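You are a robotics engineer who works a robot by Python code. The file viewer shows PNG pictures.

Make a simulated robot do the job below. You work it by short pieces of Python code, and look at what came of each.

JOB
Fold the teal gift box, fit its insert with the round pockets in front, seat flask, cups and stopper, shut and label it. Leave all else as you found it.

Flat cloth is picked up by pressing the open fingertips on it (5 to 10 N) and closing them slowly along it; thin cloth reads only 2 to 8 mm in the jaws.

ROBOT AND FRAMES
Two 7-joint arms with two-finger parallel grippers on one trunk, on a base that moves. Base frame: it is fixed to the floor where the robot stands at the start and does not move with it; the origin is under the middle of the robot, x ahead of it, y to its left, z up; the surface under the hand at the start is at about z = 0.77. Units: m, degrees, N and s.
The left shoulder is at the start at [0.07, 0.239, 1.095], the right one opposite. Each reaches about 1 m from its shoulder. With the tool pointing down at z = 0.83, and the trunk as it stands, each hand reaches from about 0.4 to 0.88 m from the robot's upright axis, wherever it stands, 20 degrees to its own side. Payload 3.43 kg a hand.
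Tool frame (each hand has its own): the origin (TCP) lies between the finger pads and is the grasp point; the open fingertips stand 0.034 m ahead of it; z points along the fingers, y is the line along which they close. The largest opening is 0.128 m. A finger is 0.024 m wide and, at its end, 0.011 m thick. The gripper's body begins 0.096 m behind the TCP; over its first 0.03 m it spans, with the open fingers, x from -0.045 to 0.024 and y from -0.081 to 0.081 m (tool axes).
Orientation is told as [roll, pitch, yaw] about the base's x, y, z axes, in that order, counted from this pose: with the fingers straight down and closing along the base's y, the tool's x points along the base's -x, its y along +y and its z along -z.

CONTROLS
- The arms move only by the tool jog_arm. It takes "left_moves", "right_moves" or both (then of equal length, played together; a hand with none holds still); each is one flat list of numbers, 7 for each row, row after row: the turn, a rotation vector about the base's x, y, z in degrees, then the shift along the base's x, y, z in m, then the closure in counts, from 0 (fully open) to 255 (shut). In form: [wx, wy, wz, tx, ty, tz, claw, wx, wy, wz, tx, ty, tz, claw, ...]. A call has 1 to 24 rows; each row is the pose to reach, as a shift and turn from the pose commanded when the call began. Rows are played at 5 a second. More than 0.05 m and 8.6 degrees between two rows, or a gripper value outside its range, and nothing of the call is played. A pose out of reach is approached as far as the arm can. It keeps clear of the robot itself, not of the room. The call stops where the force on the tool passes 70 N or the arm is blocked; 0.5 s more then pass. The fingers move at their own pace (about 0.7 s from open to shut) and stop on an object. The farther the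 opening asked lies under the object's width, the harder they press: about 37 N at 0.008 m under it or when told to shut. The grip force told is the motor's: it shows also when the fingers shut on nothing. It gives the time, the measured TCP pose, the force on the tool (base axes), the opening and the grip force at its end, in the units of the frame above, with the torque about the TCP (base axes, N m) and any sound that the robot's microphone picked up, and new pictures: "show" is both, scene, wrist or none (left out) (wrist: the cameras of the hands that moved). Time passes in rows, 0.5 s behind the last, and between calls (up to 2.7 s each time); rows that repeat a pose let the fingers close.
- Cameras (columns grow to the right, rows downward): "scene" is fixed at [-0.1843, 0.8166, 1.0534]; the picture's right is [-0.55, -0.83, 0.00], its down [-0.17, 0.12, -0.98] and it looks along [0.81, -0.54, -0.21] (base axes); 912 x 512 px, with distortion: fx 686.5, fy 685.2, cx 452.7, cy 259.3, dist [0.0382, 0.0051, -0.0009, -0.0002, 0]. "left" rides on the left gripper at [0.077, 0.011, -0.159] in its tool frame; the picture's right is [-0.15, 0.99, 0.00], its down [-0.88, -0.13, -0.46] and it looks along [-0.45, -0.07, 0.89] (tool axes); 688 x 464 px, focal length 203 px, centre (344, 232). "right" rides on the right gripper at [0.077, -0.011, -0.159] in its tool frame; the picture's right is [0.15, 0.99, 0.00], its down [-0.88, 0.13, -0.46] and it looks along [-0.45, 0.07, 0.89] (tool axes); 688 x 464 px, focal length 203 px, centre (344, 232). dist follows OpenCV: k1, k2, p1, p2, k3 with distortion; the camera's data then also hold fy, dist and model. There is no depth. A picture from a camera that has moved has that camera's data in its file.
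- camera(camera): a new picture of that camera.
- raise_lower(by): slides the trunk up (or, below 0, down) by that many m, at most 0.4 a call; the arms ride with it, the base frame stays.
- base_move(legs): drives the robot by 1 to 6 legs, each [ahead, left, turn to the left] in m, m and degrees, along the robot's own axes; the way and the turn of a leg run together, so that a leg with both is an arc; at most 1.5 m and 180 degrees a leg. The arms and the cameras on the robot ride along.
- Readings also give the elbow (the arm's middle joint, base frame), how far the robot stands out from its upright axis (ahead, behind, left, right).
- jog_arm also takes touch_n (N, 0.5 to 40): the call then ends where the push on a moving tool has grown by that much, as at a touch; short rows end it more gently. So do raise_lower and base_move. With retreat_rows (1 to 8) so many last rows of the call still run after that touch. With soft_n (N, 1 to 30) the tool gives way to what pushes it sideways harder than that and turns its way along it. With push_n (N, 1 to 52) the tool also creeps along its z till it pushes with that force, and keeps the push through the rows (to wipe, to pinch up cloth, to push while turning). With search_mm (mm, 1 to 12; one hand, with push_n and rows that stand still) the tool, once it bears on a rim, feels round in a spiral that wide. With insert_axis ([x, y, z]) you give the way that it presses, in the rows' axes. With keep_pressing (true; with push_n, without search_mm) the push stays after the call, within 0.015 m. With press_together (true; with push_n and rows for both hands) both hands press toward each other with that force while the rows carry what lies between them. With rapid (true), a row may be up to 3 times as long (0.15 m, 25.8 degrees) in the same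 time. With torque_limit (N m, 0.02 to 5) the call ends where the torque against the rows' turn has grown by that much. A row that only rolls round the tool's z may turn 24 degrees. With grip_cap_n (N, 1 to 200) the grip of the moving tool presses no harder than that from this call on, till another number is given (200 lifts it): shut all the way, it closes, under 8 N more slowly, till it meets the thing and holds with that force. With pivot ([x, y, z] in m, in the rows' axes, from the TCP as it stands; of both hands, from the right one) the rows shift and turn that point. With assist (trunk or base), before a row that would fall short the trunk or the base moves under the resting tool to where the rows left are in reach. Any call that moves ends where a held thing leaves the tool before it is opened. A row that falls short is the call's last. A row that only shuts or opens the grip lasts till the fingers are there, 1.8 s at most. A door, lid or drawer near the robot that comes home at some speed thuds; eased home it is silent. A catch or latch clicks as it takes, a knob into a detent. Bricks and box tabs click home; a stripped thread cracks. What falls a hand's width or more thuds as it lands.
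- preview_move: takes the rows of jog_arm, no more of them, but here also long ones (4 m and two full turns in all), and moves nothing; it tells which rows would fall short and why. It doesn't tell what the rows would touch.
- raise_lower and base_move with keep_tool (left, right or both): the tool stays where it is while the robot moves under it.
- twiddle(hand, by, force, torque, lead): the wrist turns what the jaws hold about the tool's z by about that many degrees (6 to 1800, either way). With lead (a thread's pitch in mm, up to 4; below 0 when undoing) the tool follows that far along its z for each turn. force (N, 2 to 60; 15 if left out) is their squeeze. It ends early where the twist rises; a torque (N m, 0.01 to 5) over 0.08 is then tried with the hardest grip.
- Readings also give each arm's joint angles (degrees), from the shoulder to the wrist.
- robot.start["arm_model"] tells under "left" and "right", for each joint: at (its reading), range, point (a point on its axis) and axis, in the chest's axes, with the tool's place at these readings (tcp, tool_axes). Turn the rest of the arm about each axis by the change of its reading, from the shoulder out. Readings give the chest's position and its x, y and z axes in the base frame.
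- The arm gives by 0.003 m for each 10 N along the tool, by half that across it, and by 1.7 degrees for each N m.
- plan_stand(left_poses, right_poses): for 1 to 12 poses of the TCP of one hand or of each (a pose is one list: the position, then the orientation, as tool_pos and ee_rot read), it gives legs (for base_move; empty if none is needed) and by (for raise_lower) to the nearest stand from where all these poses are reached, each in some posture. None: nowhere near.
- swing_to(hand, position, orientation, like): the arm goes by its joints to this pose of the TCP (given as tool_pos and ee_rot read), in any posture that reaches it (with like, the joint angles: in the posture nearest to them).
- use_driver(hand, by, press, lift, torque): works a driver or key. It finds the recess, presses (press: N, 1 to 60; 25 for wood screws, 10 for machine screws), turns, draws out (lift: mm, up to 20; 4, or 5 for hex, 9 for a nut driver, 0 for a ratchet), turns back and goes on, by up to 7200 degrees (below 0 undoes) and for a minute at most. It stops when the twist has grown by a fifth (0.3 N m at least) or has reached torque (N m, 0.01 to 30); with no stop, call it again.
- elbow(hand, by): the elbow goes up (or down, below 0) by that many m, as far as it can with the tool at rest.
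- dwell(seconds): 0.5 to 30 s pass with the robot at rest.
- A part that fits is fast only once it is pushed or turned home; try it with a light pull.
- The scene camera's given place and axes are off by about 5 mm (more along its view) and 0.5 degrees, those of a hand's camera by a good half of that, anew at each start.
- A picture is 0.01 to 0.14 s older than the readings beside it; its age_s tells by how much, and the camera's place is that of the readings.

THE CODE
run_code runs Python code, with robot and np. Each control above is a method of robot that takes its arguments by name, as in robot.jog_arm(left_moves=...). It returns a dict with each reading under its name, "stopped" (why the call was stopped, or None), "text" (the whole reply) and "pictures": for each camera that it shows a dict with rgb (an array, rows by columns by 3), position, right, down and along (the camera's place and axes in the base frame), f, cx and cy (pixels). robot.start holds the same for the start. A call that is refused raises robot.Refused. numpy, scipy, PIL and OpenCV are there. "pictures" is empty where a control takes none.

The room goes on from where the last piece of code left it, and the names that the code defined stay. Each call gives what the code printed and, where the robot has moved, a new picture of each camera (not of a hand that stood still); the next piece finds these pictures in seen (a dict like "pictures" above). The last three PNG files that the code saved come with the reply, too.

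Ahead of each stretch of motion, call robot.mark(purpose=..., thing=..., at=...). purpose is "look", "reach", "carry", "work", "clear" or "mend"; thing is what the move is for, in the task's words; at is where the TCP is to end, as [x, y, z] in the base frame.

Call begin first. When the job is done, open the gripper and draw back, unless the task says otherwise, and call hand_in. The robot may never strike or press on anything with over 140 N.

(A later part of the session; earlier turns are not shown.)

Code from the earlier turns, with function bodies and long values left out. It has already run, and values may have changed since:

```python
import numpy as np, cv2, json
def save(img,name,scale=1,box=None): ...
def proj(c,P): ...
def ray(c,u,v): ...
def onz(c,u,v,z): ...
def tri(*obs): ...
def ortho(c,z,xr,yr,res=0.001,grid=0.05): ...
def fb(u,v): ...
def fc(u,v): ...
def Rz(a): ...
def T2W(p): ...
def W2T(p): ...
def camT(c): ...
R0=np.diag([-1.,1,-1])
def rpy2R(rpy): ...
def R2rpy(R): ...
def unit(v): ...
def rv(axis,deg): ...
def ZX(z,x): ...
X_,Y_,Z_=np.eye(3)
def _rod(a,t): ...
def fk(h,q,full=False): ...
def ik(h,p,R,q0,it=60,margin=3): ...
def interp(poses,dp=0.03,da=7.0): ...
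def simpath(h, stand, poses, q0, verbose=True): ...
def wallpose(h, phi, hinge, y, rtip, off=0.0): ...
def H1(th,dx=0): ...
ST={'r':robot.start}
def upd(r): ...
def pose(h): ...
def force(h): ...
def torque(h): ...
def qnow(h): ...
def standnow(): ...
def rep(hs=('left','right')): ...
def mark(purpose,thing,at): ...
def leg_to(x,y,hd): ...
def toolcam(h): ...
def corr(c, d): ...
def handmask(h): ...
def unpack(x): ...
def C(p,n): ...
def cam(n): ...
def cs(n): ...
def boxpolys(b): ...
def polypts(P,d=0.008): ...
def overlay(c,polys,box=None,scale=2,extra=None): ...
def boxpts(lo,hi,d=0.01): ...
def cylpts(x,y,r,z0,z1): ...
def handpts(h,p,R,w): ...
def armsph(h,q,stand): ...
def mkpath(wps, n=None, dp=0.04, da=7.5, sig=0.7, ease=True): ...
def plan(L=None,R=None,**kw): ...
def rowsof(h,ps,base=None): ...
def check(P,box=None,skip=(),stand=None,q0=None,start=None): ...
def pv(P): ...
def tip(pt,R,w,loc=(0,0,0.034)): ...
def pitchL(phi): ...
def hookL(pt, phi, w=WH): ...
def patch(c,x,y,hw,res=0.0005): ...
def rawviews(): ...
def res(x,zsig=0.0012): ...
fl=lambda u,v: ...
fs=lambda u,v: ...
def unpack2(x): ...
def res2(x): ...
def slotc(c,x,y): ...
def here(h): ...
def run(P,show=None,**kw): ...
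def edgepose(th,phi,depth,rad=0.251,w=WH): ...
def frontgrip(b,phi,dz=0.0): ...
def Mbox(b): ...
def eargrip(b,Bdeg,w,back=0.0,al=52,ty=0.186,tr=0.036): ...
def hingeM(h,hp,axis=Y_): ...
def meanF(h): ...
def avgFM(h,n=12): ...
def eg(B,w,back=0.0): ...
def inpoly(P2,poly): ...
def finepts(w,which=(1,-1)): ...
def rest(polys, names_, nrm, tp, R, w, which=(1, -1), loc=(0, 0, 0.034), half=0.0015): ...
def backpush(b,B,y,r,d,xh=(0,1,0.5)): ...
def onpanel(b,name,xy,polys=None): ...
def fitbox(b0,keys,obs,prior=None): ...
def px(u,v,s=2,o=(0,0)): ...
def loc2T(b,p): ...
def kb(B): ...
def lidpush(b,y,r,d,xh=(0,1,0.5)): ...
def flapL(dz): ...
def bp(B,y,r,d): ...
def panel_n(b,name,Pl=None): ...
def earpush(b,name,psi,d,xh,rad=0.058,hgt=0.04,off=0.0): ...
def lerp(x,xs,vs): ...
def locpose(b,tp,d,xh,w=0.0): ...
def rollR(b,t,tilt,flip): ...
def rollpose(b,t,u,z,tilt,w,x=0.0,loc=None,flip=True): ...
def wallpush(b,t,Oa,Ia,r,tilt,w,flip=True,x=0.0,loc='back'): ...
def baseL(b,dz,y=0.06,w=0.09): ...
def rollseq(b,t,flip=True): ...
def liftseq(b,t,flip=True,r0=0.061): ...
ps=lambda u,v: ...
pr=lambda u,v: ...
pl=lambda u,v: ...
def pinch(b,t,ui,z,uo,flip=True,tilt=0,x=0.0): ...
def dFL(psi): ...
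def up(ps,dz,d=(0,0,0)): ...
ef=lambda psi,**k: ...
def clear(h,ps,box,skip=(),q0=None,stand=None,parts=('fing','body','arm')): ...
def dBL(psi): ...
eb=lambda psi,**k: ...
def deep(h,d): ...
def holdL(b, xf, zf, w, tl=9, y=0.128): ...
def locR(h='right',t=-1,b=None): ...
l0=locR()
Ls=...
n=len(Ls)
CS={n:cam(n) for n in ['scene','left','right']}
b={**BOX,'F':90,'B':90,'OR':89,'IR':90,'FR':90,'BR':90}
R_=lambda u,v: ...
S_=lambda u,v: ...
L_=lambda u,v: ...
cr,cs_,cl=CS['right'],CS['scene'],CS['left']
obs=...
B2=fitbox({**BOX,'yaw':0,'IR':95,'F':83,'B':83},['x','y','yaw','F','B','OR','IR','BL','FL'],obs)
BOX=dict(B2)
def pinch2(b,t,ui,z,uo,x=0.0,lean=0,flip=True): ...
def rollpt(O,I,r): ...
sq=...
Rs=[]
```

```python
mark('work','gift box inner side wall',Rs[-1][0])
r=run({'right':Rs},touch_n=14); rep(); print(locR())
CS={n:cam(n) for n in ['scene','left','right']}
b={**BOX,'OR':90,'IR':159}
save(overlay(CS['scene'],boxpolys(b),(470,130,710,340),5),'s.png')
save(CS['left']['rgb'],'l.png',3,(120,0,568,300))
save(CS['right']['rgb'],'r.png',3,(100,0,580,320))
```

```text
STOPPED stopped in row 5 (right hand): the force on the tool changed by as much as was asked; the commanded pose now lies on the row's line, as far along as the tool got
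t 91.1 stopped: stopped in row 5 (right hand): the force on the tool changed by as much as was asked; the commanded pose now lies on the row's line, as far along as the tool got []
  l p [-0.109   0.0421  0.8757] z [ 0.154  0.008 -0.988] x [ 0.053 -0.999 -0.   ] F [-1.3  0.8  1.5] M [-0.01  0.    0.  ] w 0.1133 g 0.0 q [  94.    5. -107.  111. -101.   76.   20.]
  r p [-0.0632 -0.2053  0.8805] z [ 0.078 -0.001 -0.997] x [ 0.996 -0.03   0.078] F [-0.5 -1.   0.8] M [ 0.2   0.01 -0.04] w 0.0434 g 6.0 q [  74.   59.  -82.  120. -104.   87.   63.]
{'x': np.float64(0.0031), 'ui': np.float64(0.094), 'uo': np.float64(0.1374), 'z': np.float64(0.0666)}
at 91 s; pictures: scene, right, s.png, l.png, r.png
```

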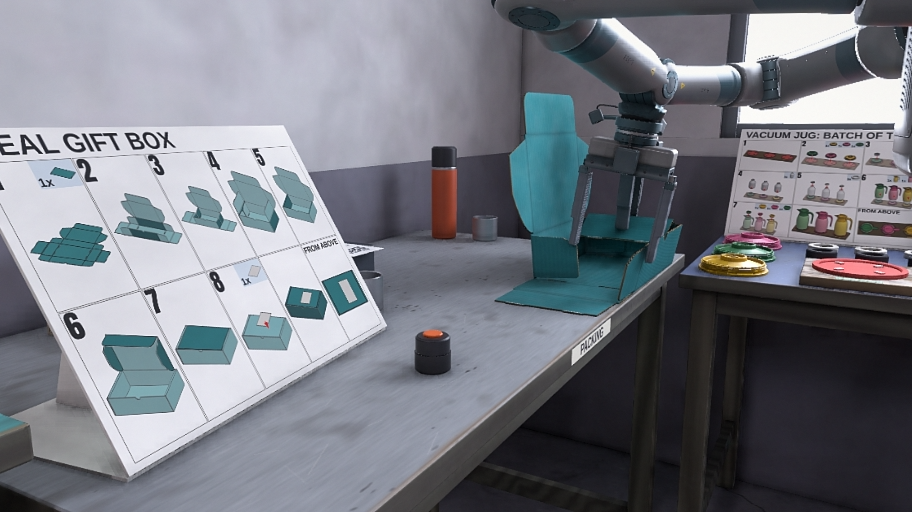

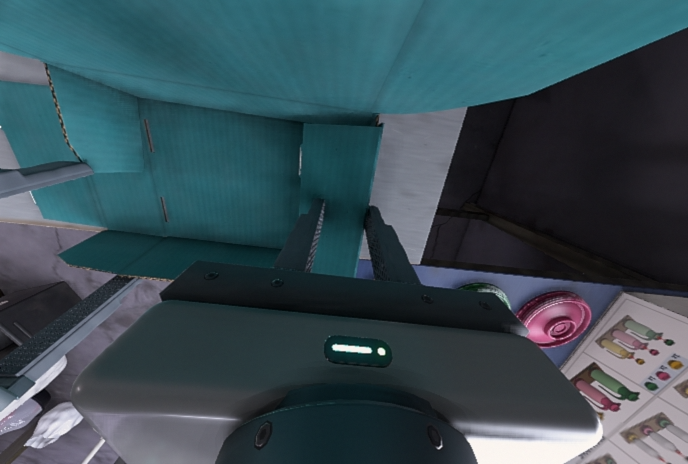

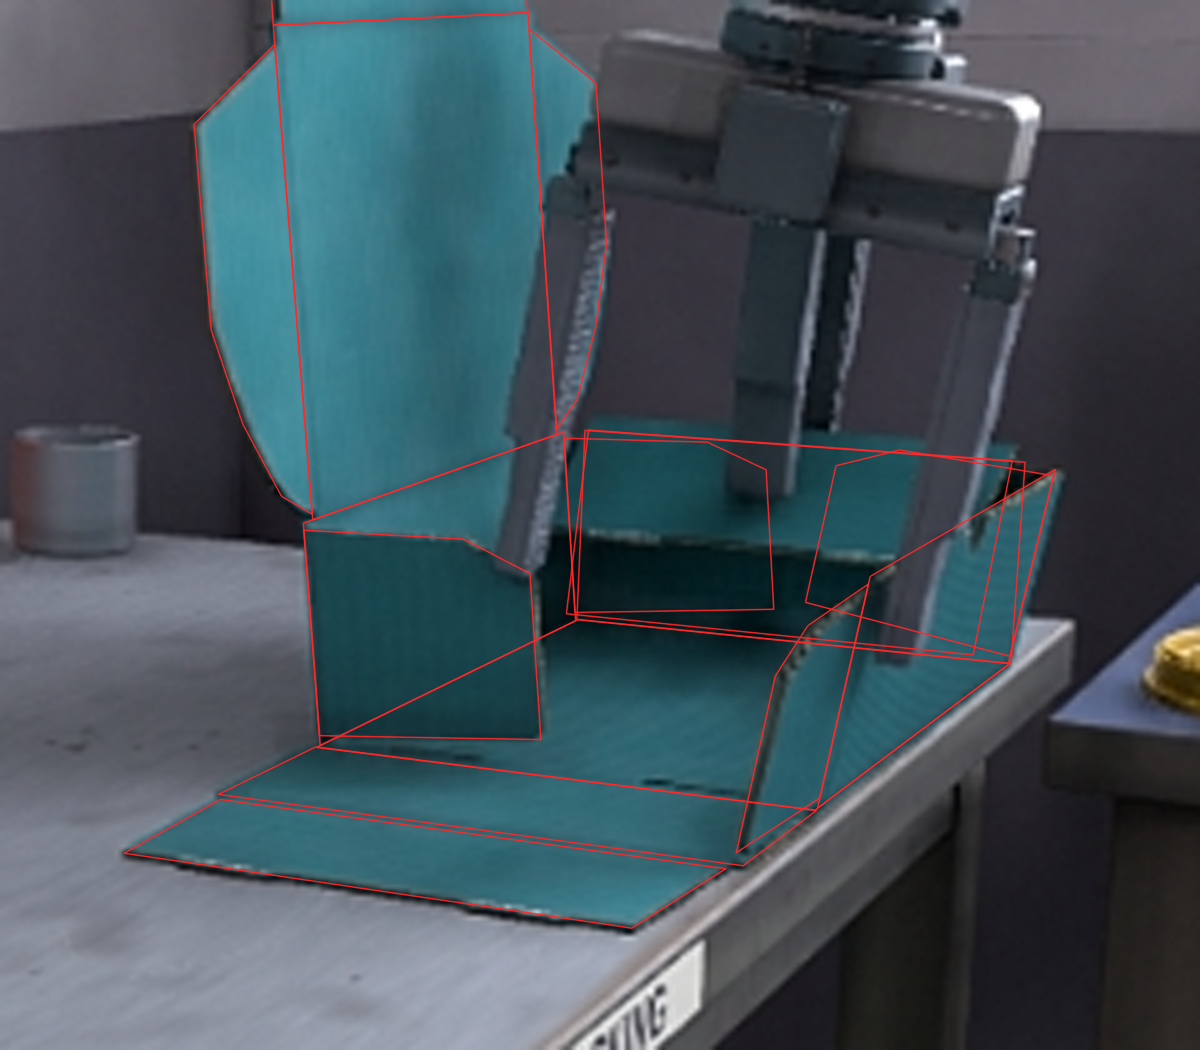

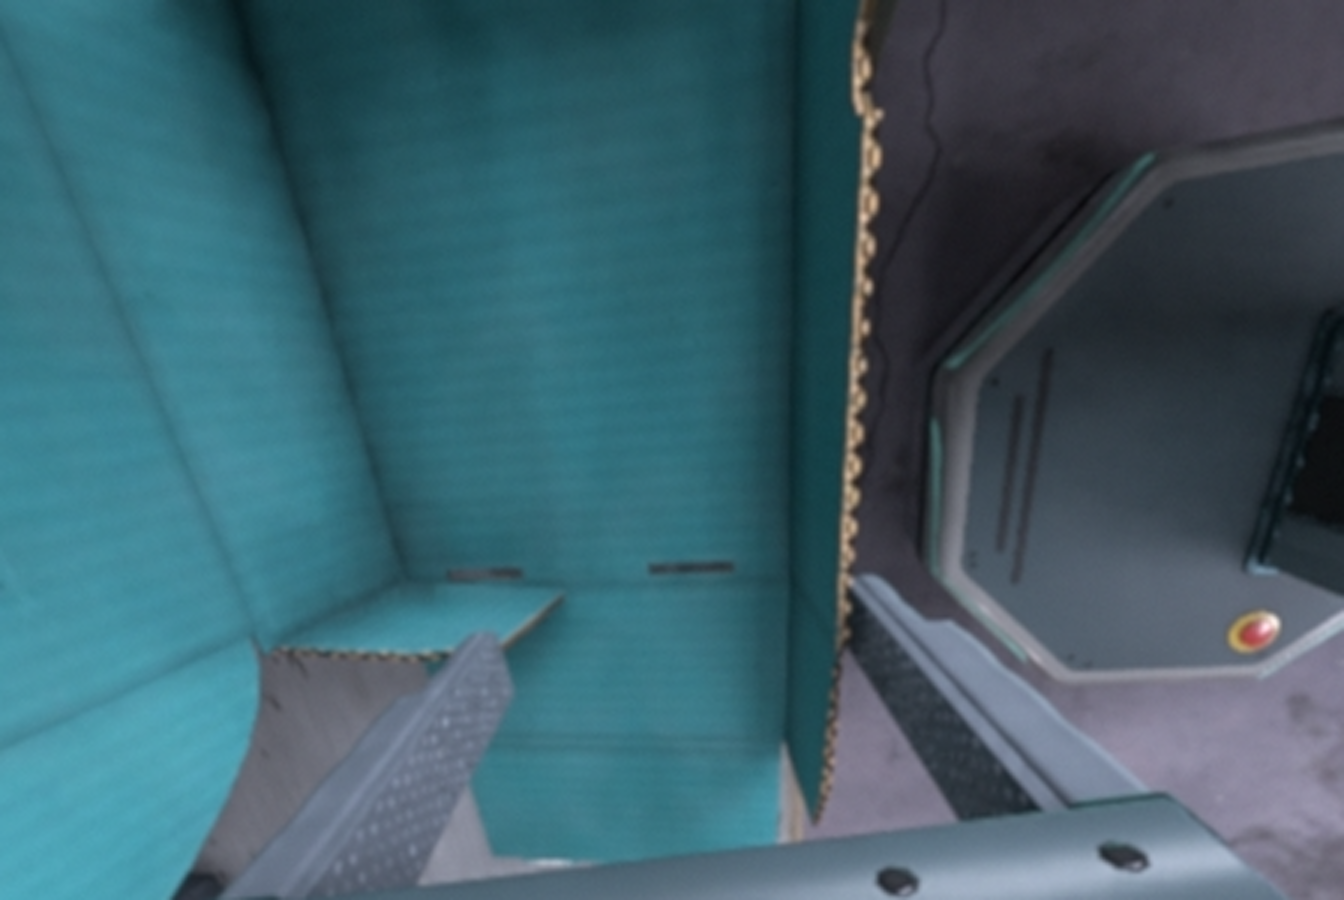

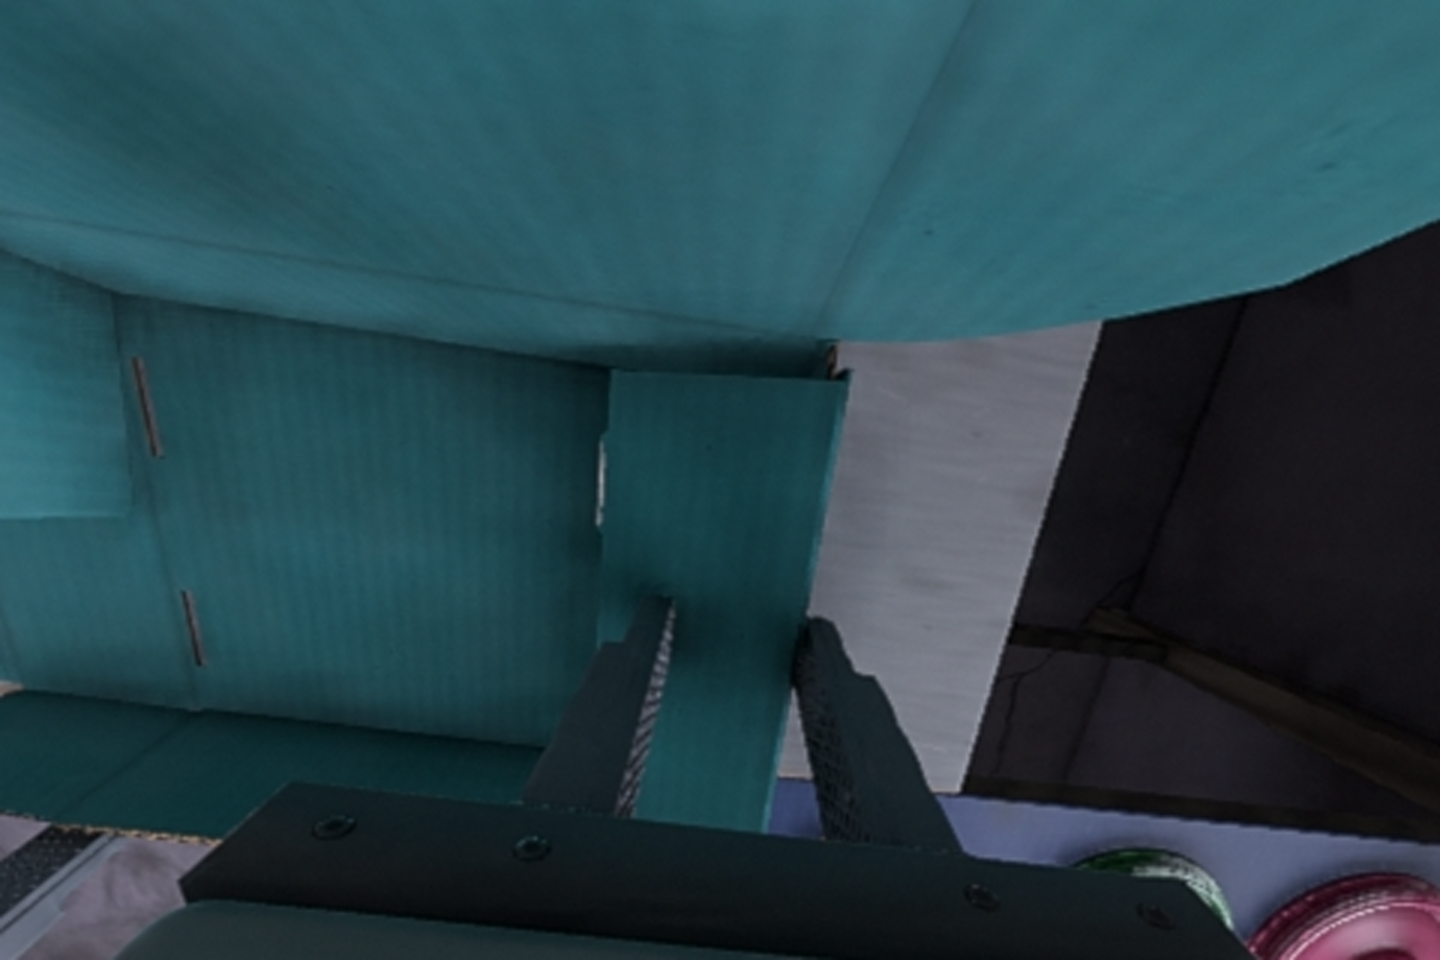

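```python
def lagw(ps,w0,k=1):
    ws=[w0]*k+[p[2] for p in ps]; ps=ps+[ps[-1]]*k
    return [(p[0],p[1],w) for p,w in zip(ps,ws)]
sq=[(0.094,0.061),(0.095,0.054),(0.0975,0.047),(0.101,0.041),(0.106,0.035),(0.112,0.030),(0.117,0.027)]
Rs=lagw([pinch2(BOX,-1,u,z,0.140,x=0.004,lean=6) for u,z in sq],0.047)
print([round(p[2],4) for p in Rs])
r=run({'right':Rs}); rep(); print(locR())
CS={n:cam(n) for n in ['scene','left','right']}
b={**BOX,'OR':88,'IR':168}
save(overlay(CS['scene'],boxpolys(b),(470,130,710,340),5),'s.png')
save(CS['right']['rgb'],'r.png',3,(100,0,580,320))
```

```text
[0.047, 0.046, 0.045, 0.0425, 0.039, 0.034, 0.028, 0.023]
off right [0.0009 0.0089 0.0232]
t 93.2 stopped: None []
  l p [-0.1089  0.0447  0.8762] z [ 0.155  0.007 -0.988] x [ 0.053 -0.999  0.002] F [ 0.4  0.3 -0.1] M [0.04 0.   0.02] w 0.1134 g 0.1 q [  94.    5. -107.  110. -101.   75.   19.]
  r p [-0.0626 -0.2092  0.864 ] z [ 0.112  0.016 -0.994] x [ 0.993 -0.028  0.111] F [-5.5  9.3 43.1] M [ 0.82  0.39 -0.15] w 0.0338 g 29.2 q [  72.   61.  -82.  119. -107.   83.   61.]
{'x': np.float64(0.0049), 'ui': np.float64(0.1021), 'uo': np.float64(0.1359), 'z': np.float64(0.0502)}
at 93 s; pictures: scene, right, s.png, r.png
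```

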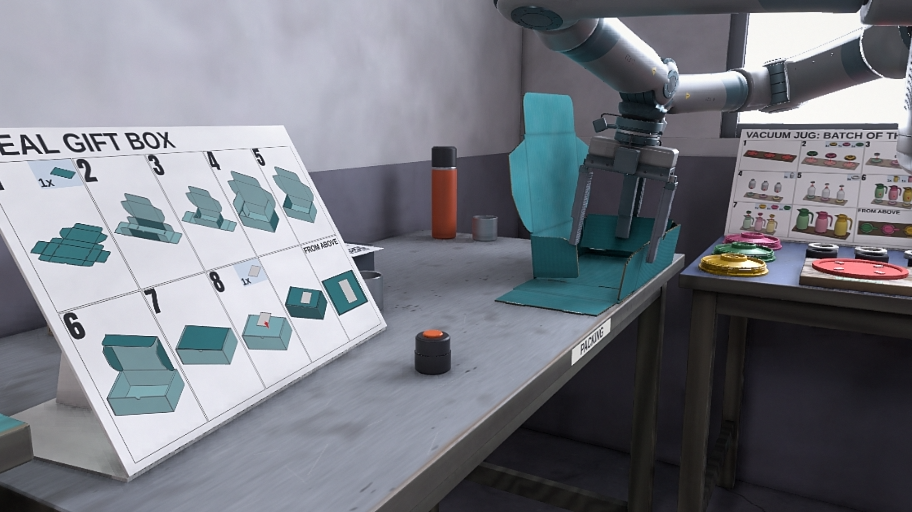

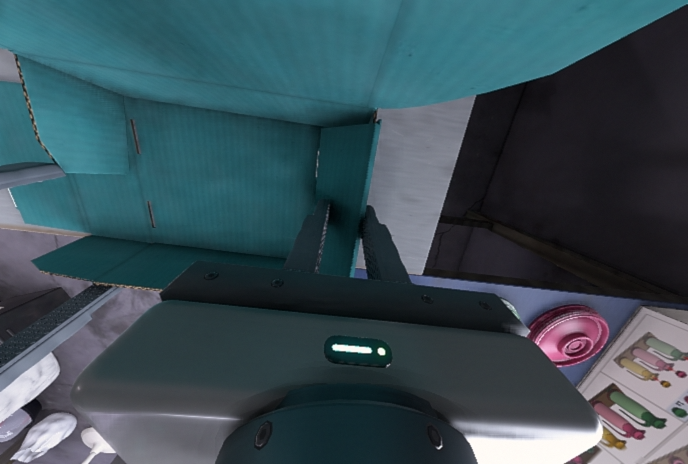

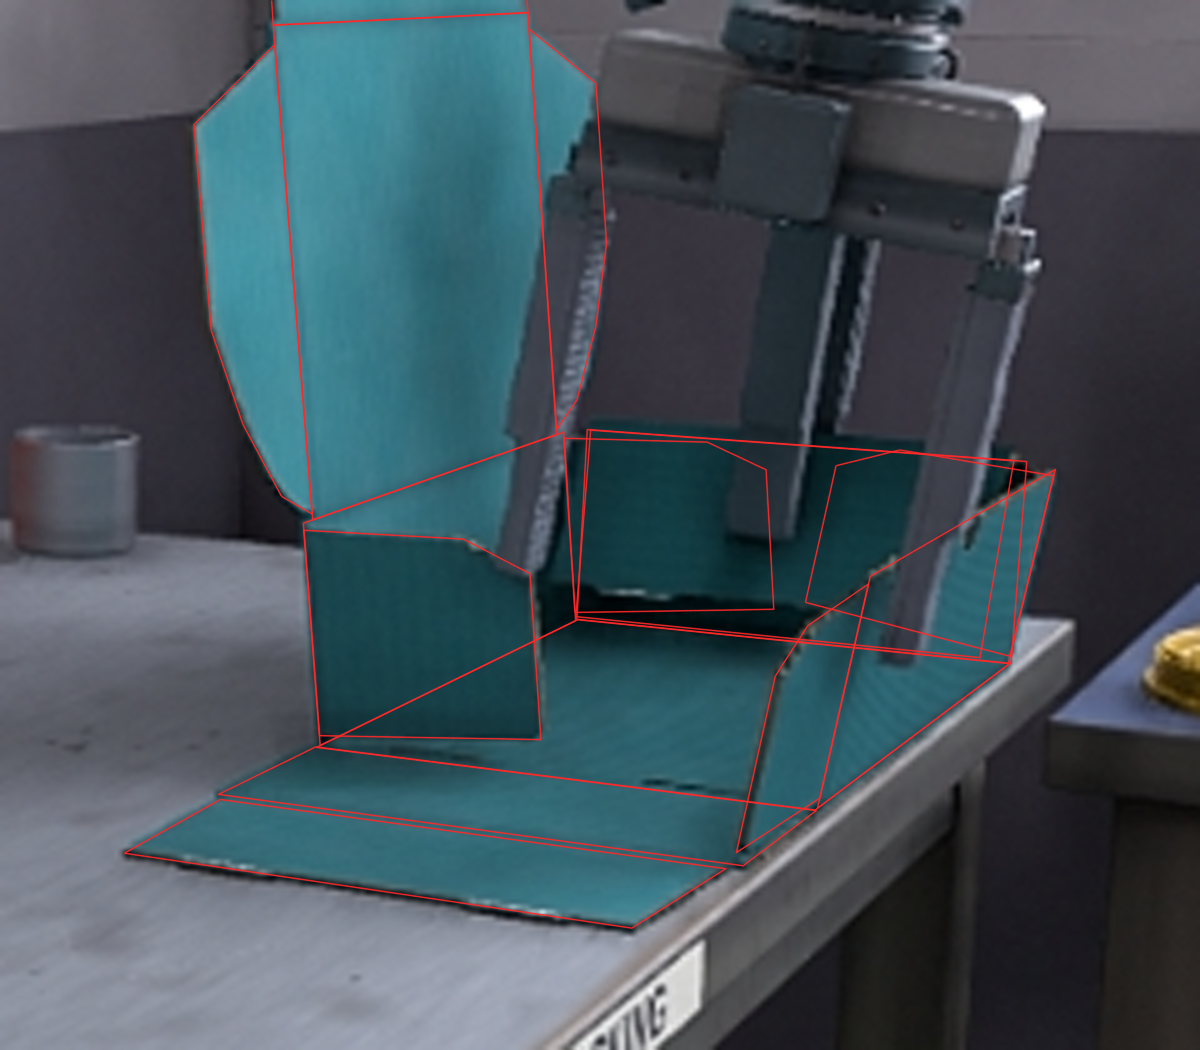

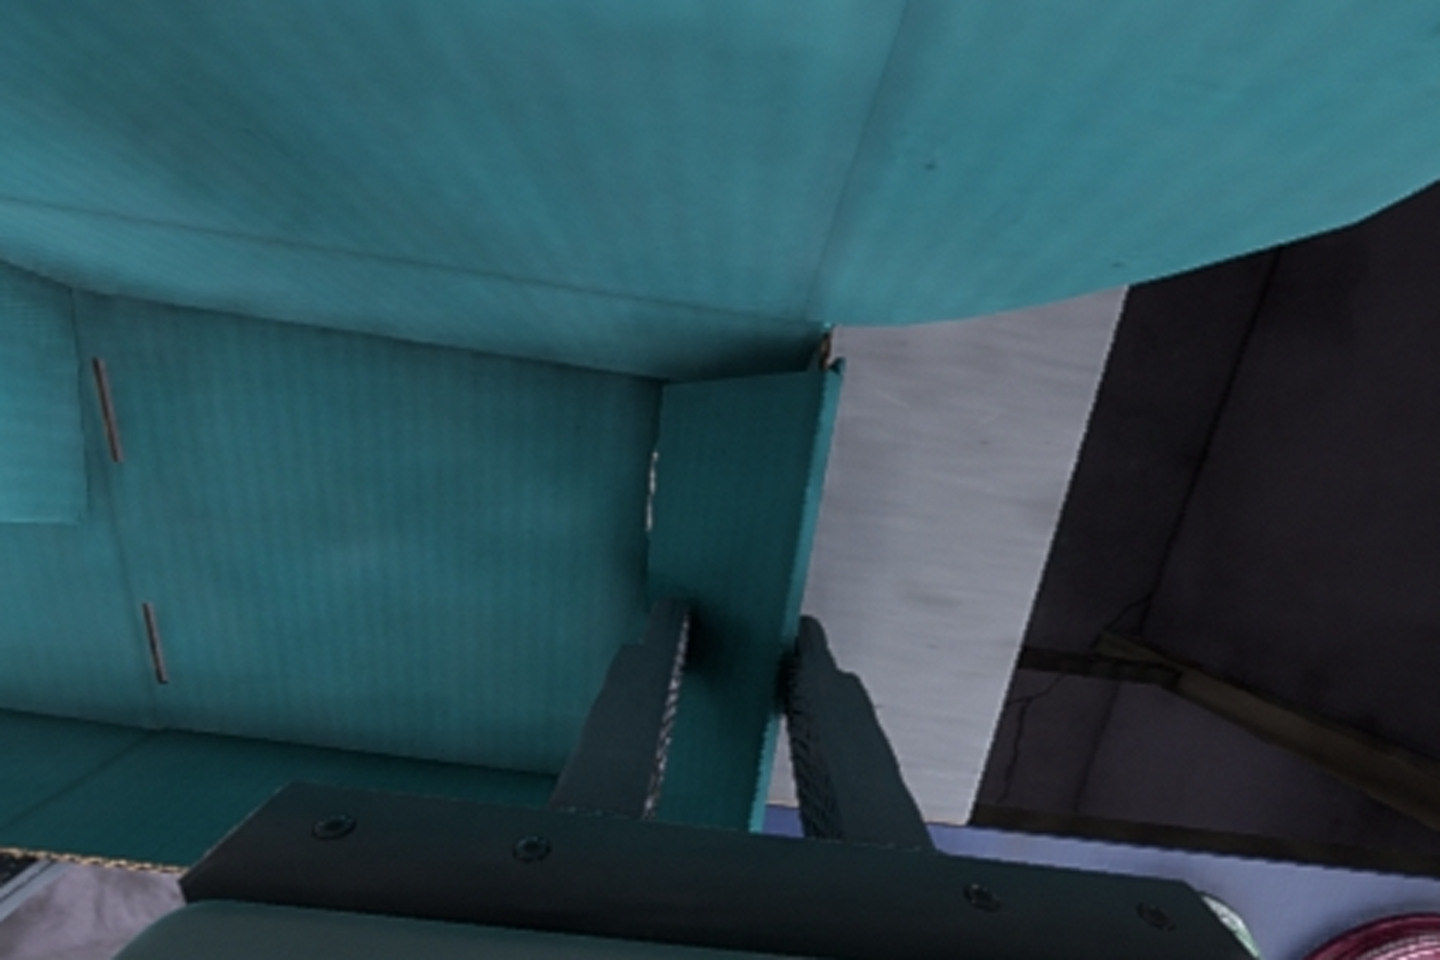

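```python
p,R,w=here('left'); ex=Mbox(BOX)[0]@X_
Ls=[(p+ex*0.004*s+Z_*(-0.002*s),R,w-0.008*s) for s in (0.5,1,1)]
mark('work','front wall (hold upright)',Ls[-1][0])
r=run({'left':Ls}); rep(); print(locR())
CS={n:cam(n) for n in ['scene','left','right']}
b={**BOX,'OR':90,'IR':142}
save(overlay(CS['scene'],boxpolys(b),(470,130,710,340),5),'s.png')
```

```text
t 95.3 stopped: None []
  l p [-0.1042  0.0431  0.8762] z [ 0.158  0.006 -0.987] x [ 0.048 -0.999  0.002] F [-2.7  0.1  2.5] M [ 0.01 -0.17  0.05] w 0.1044 g 0.0 q [  94.    6. -107.  110. -101.   75.   19.]
  r p [-0.063  -0.2161  0.8486] z [ 0.113 -0.003 -0.994] x [ 0.993 -0.023  0.113] F [ 0.   2.4 11.2] M [ 0.39  0.08 -0.1 ] w 0.0245 g 6.7 q [  71.   60.  -83.  119. -109.   83.   62.]
{'x': np.float64(0.0048), 'ui': np.float64(0.1142), 'uo': np.float64(0.1387), 'z': np.float64(0.0348)}
at 95 s; pictures: scene, right, left, s.png
```

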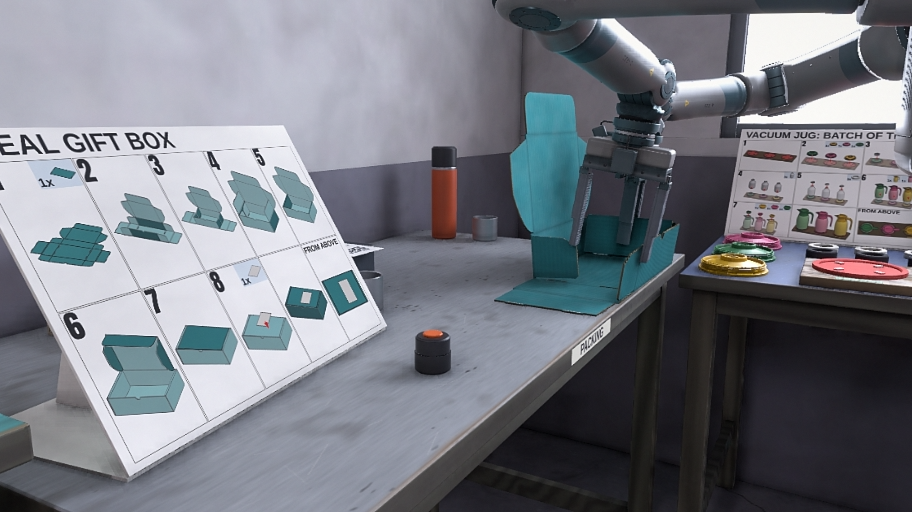

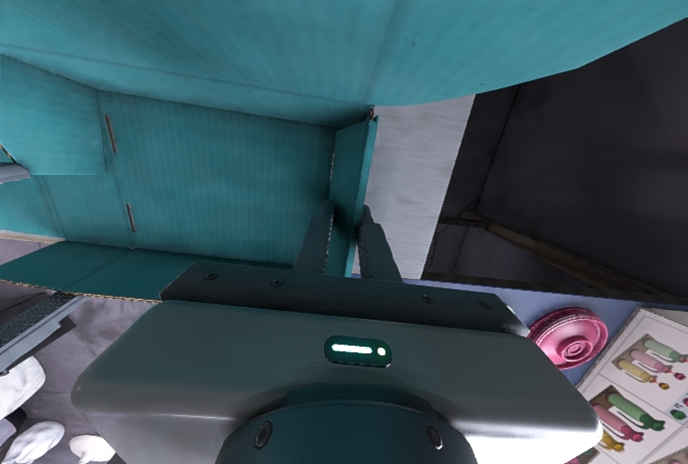

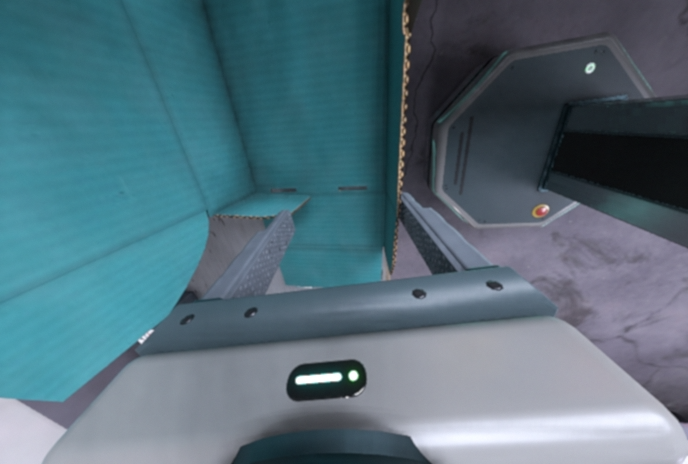

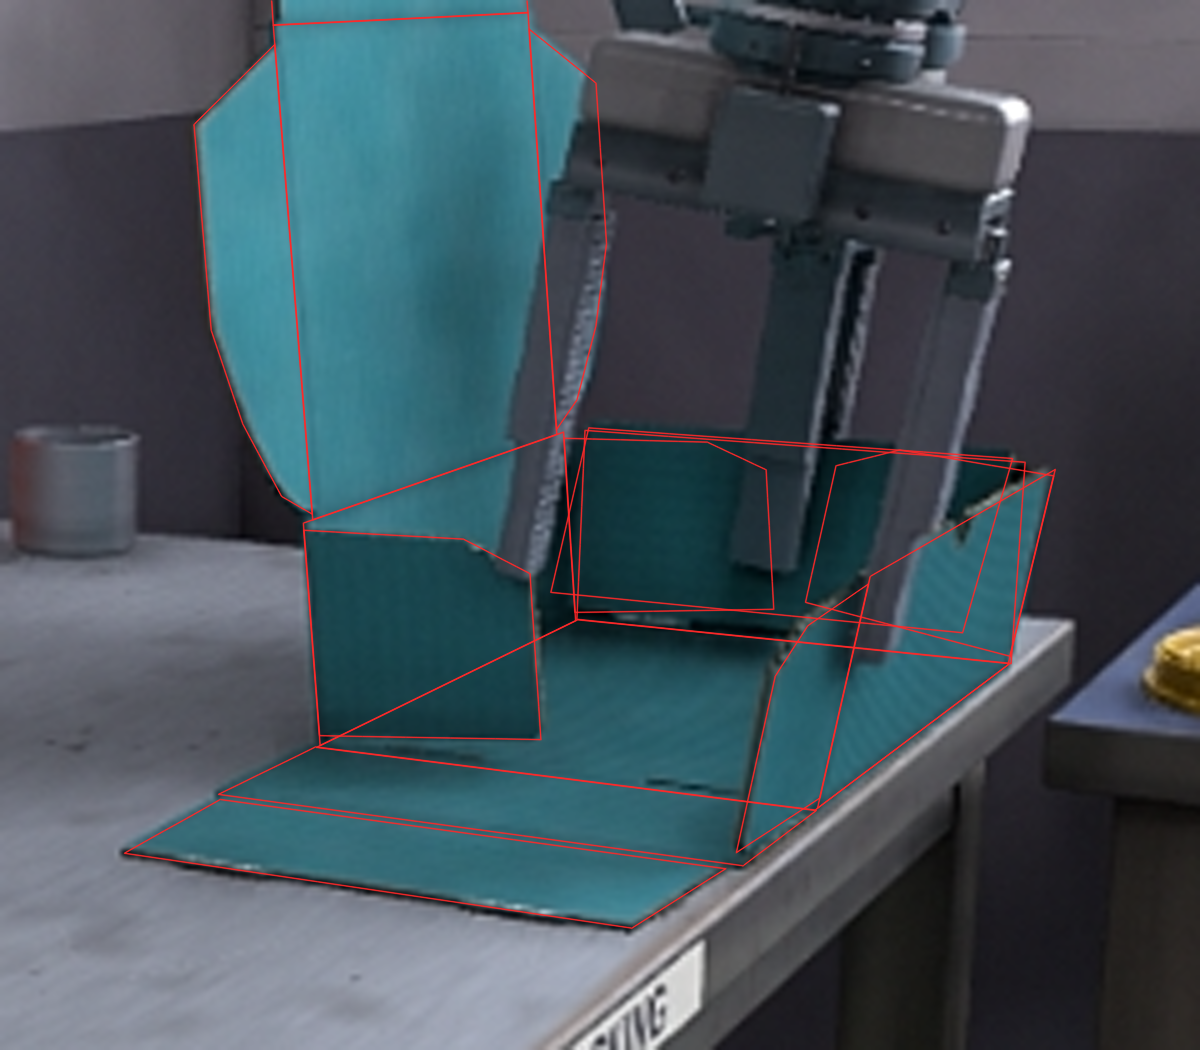

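```python
Rs=[pinch2(BOX,-1,u,0.033,uo,x=0.004,lean=6) for u,uo in ((0.117,0.1395),(0.120,0.1385),(0.123,0.137),(0.126,0.136),(0.129,0.134),(0.129,0.134))]
mark('work','gift box inner side wall (press out)',Rs[-1][0])
r=run({'right':Rs}); rep(); print(locR()); print(r['text'])
CS={n:cam(n) for n in ['scene','left','right']}
save(CS['scene']['rgb'],'s.png',6,(540,190,700,300))
save(CS['right']['rgb'],'r.png',5,(240,60,480,300))
```

```text
t 98.3 stopped: None []
  l p [-0.1037  0.0424  0.8749] z [ 0.156  0.006 -0.988] x [ 0.05  -0.999  0.002] F [-0.1  1.3  1.9] M [-0.01 -0.08  0.  ] w 0.1048 g 0.3 q [  94.    6. -107.  110. -101.   75.   19.]
  r p [-0.0634 -0.221   0.8489] z [ 0.111 -0.016 -0.994] x [ 0.993 -0.03   0.111] F [ 0.4 -0.7  0.3] M [ 0.06 -0.16 -0.1 ] w 0.0086 g 17.1 q [  71.   61.  -83.  120. -109.   84.   62.]
{'x': np.float64(0.0044), 'ui': np.float64(0.1275), 'uo': np.float64(0.1361), 'z': np.float64(0.0351)}
time_s: 98.3
left_tool_pos: [0.588, -0.0099, 0.8749]
left_ee_rot: [-9.0, 0.1, 120.6]
left_wrist_force: [-0.7, 1.1, 1.9]
left_wrist_torque: [0.03, -0.07, 0.0]
left_gripper_width: 0.1048
left_grasp_force: 0.3
left_joint angles: [94.1, 5.6, -107.4, 110.4, -101.3, 75.3, 19.0]
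left_elbow: [0.4405, 0.2734, 1.2107]
right_tool_pos: [0.7463, -0.2243, 0.8489]
right_ee_rot: [0.7, 6.4, -154.0]
right_wrist_force: [0.7, -0.4, 0.3]
right_wrist_torque: [0.13, -0.11, -0.1]
right_gripper_width: 0.0086
right_grasp_force: 17.1
right_joint angles: [70.7, 60.8, -82.8, 119.6, -109.2, 83.7, 61.9]
right_elbow: [0.6675, -0.5637, 1.1166]
right joints allow a turn about the tool's z of: [110.0, -230.0]
trunk travel left (down, up): [-0.671, 0.269]
robot x, y, heading: [0.1248, -0.1873, 29.2]
stands out: [0.608, 0.299, 0.323, 0.674]
chest position: [0.1285, -0.1843, 1.1898]
chest axes: [[0.8764, 0.4817, -0.0039], [-0.4817, 0.8764, 0.0017], [0.0042, 0.0004, 1.0]]
at 98 s; pictures: scene, right, s.png, r.png
```

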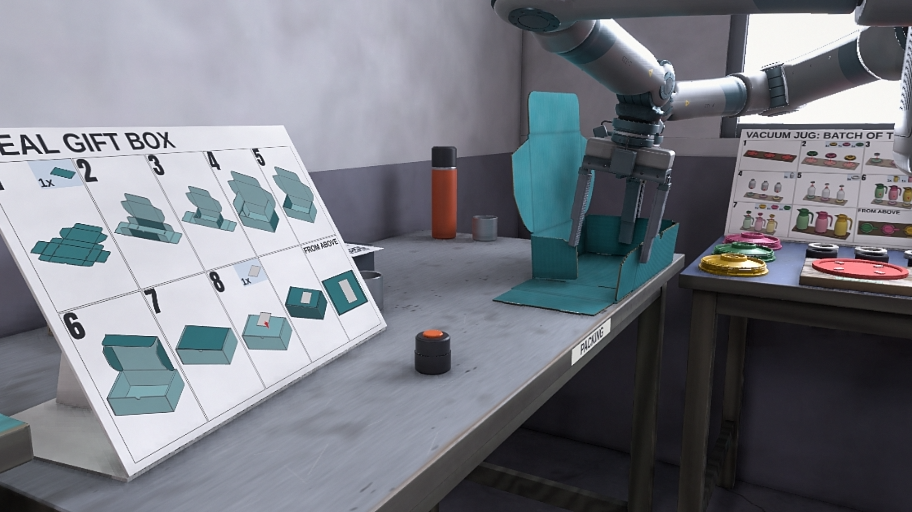

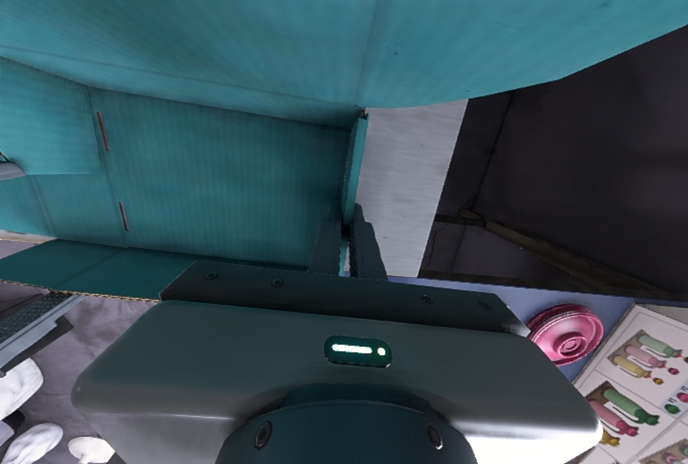

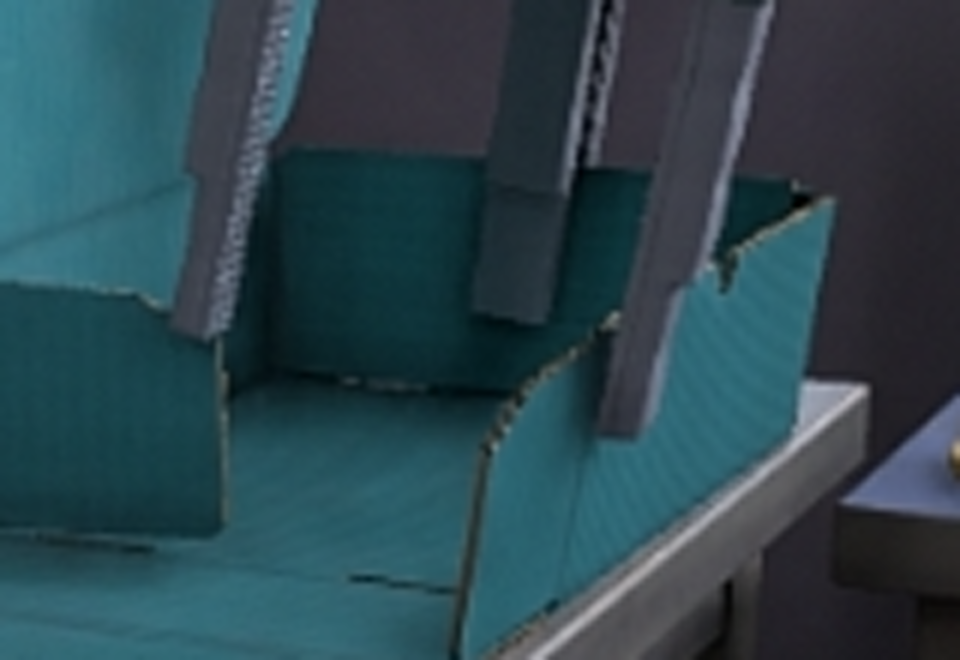

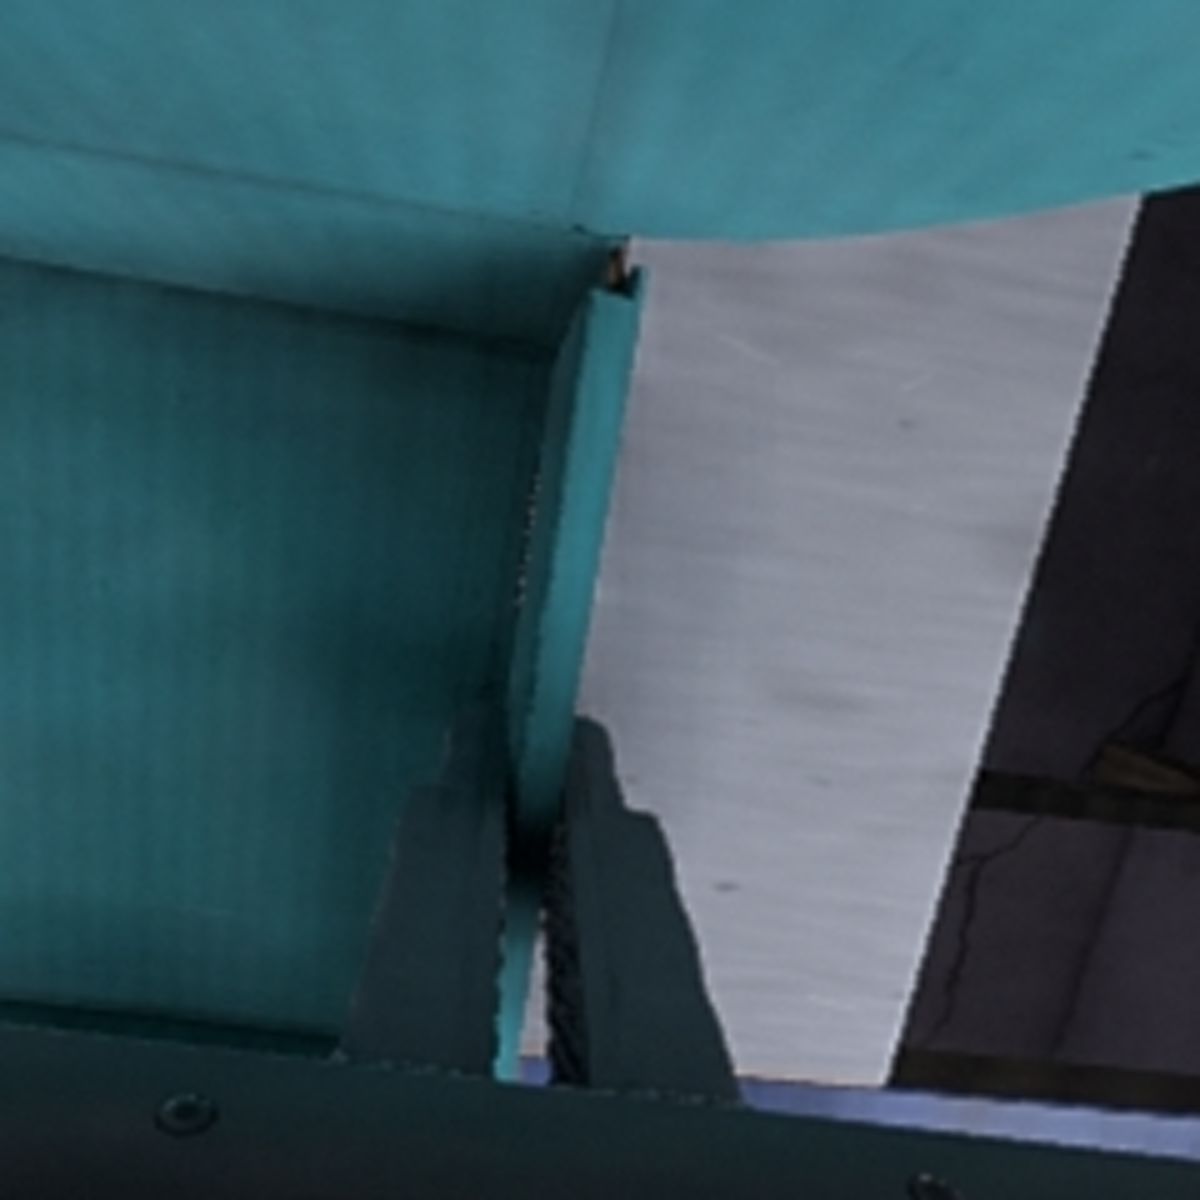

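```python
p,R,w=here('right')
Rs=[(p-Z_*d,R,w) for d in (0.005,0.010,0.015,0.020,0.020)]
mark('work','gift box inner side wall (press down)',Rs[-1][0])
r=run({'right':Rs}); rep(); print(locR()); print([l for l in r['text'].split('\n') if 'click' in l or 'sound' in l], [k for k in r if k not in ('pictures',)])
CS={n:cam(n) for n in ['scene','left','right']}
save(CS['scene']['rgb'],'s.png',6,(540,190,700,300))
save(CS['right']['rgb'],'r.png',5,(240,60,480,300))
```

```text
off right [0.001  0.0006 0.0119]
t 99.6 stopped: None []
  l p [-0.1051  0.0429  0.8757] z [ 0.156  0.006 -0.988] x [ 0.05  -0.999  0.002] F [-1.3 -0.8  0.7] M [-0.   -0.07  0.  ] w 0.1047 g 0.1 q [  94.    6. -108.  110. -101.   75.   19.]
  r p [-0.0626 -0.2205  0.8387] z [ 0.117 -0.007 -0.993] x [ 0.993 -0.028  0.117] F [-1.4 -2.4 21.9] M [ 0.22  0.04 -0.1 ] w 0.0085 g 18.7 q [  69.   61.  -83.  119. -110.   82.   62.]
{'x': np.float64(0.0054), 'ui': np.float64(0.1267), 'uo': np.float64(0.1352), 'z': np.float64(0.0249)}
[] ['stopped', 'text', 'time_s', 'left_tool_pos', 'left_ee_rot', 'left_wrist_force', 'left_wrist_torque', 'left_gripper_width', 'left_grasp_force', 'left_joint angles', 'left_elbow', 'right_tool_pos', 'right_ee_rot', 'right_wrist_force', 'right_wrist_torque', 'right_gripper_width', 'right_grasp_force', 'right_joint angles', 'right_elbow', "right joints allow a turn about the tool's z of", 'trunk travel left (down, up)', 'robot x, y, heading', 'stands out', 'chest position', 'chest axes']
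at 100 s; pictures: scene, right, s.png, r.png
```

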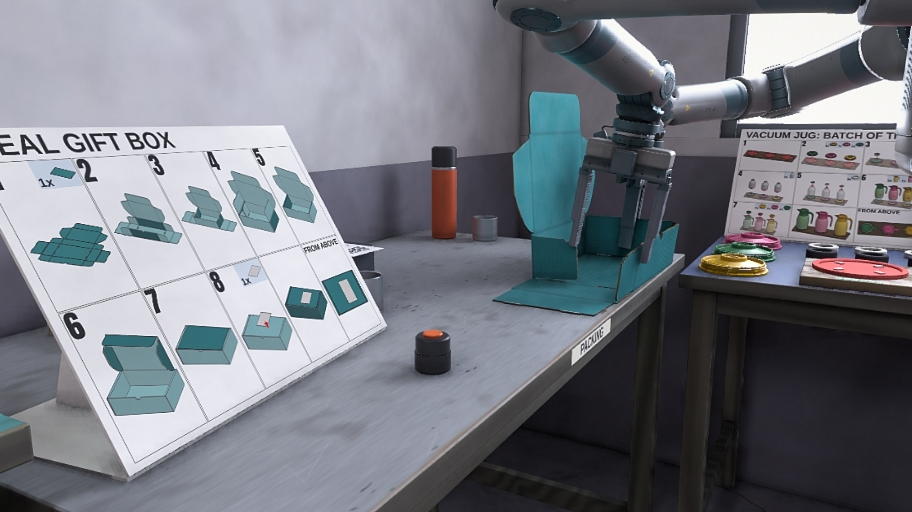

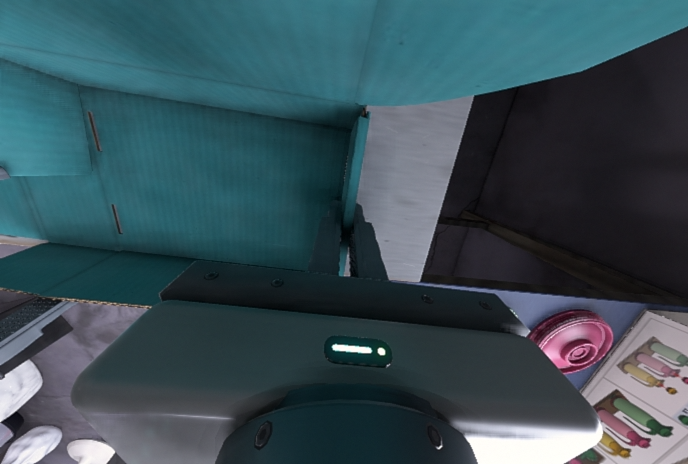

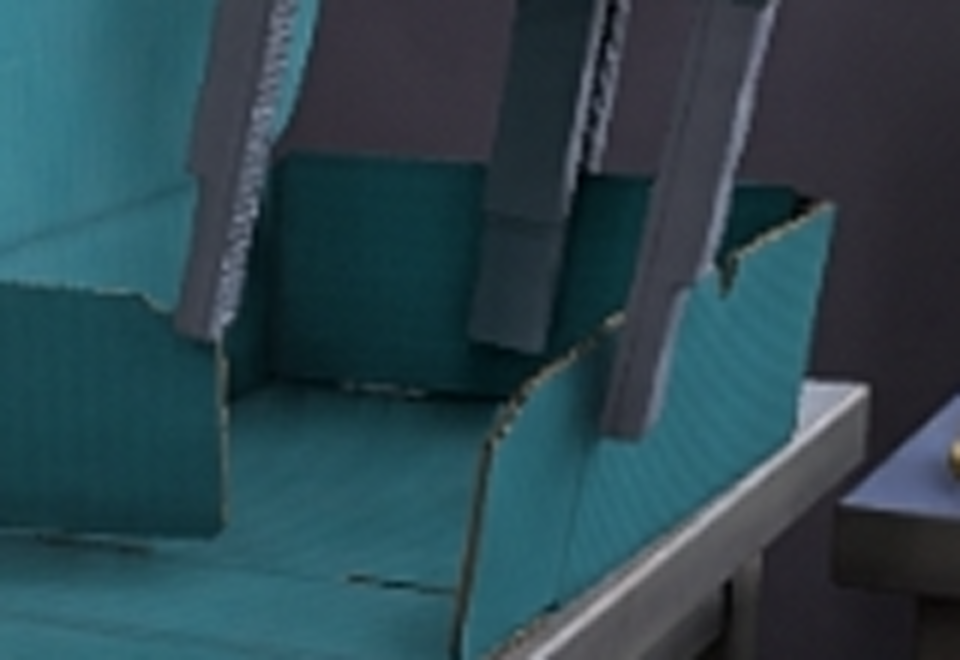

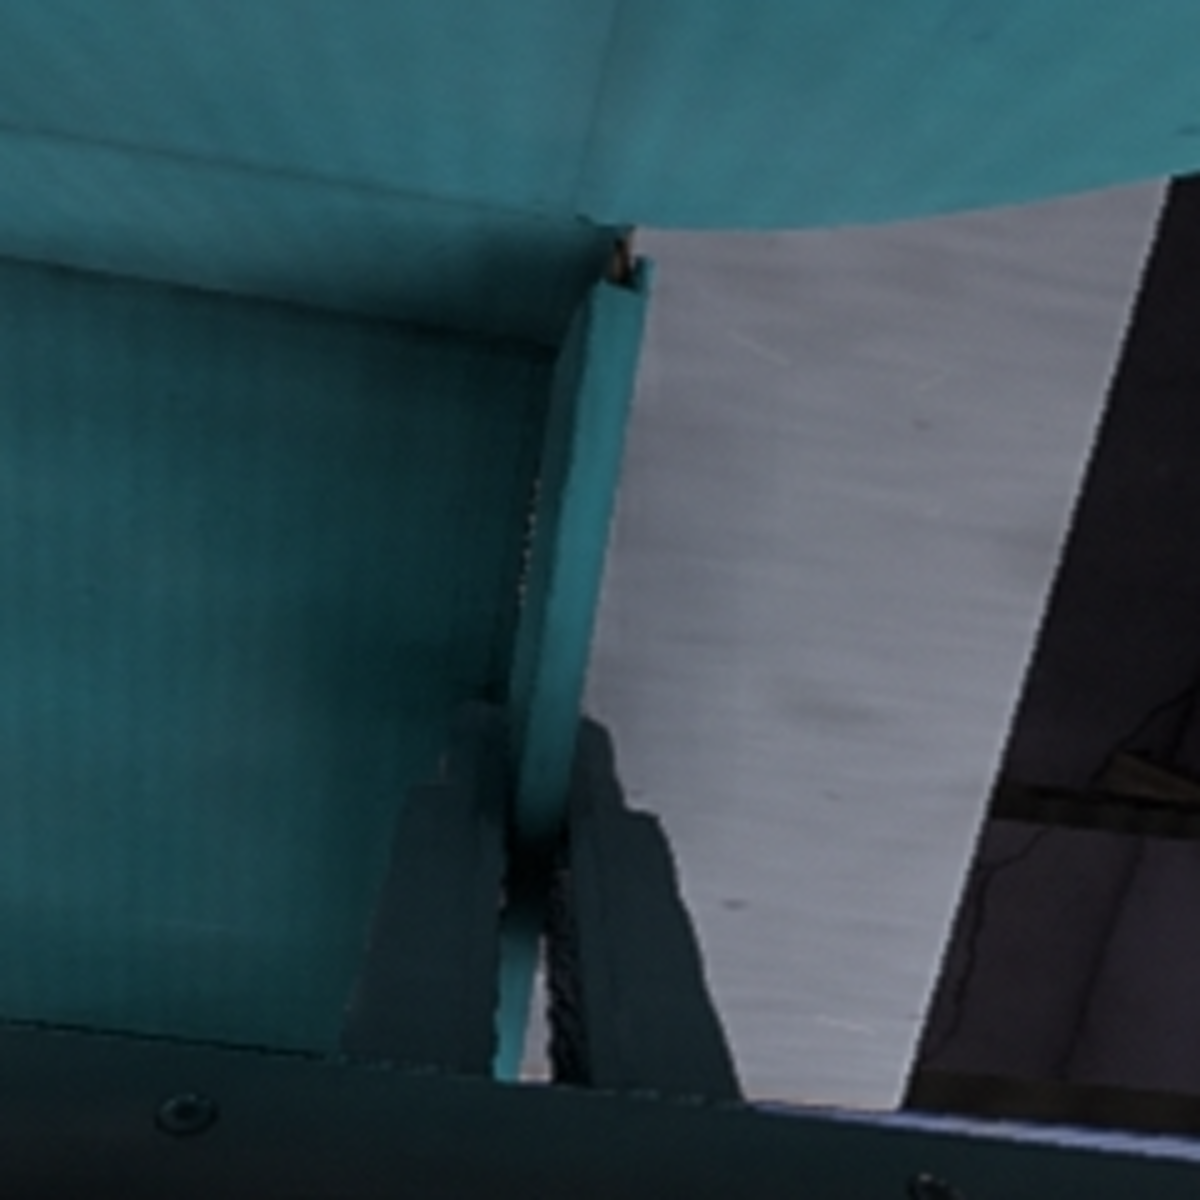

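```python
def avgcam(n,k=6):
    cs_=[cam(n) for _ in range(k)]; c=dict(cs_[0]); c['rgb']=np.mean([x['rgb'].astype(float) for x in cs_],0).round().astype(np.uint8); return c
def gain(c,g):
    c=dict(c); c['rgb']=np.clip(255*(c['rgb']/255.)**0.75*g,0,255).astype(np.uint8); return c
cr=avgcam('right'); cs_=avgcam('scene'); cl=avgcam('left')
save(gain(cr,1.6)['rgb'],'r.png',8,(290,90,410,230))
save(gain(cs_,1.6)['rgb'],'s.png',10,(570,205,690,285))
save(gain(cr,1.2)['rgb'],'r2.png',3,(0,30,420,320))
```

```text
at 100 s; pictures: r.png, s.png, r2.png
```

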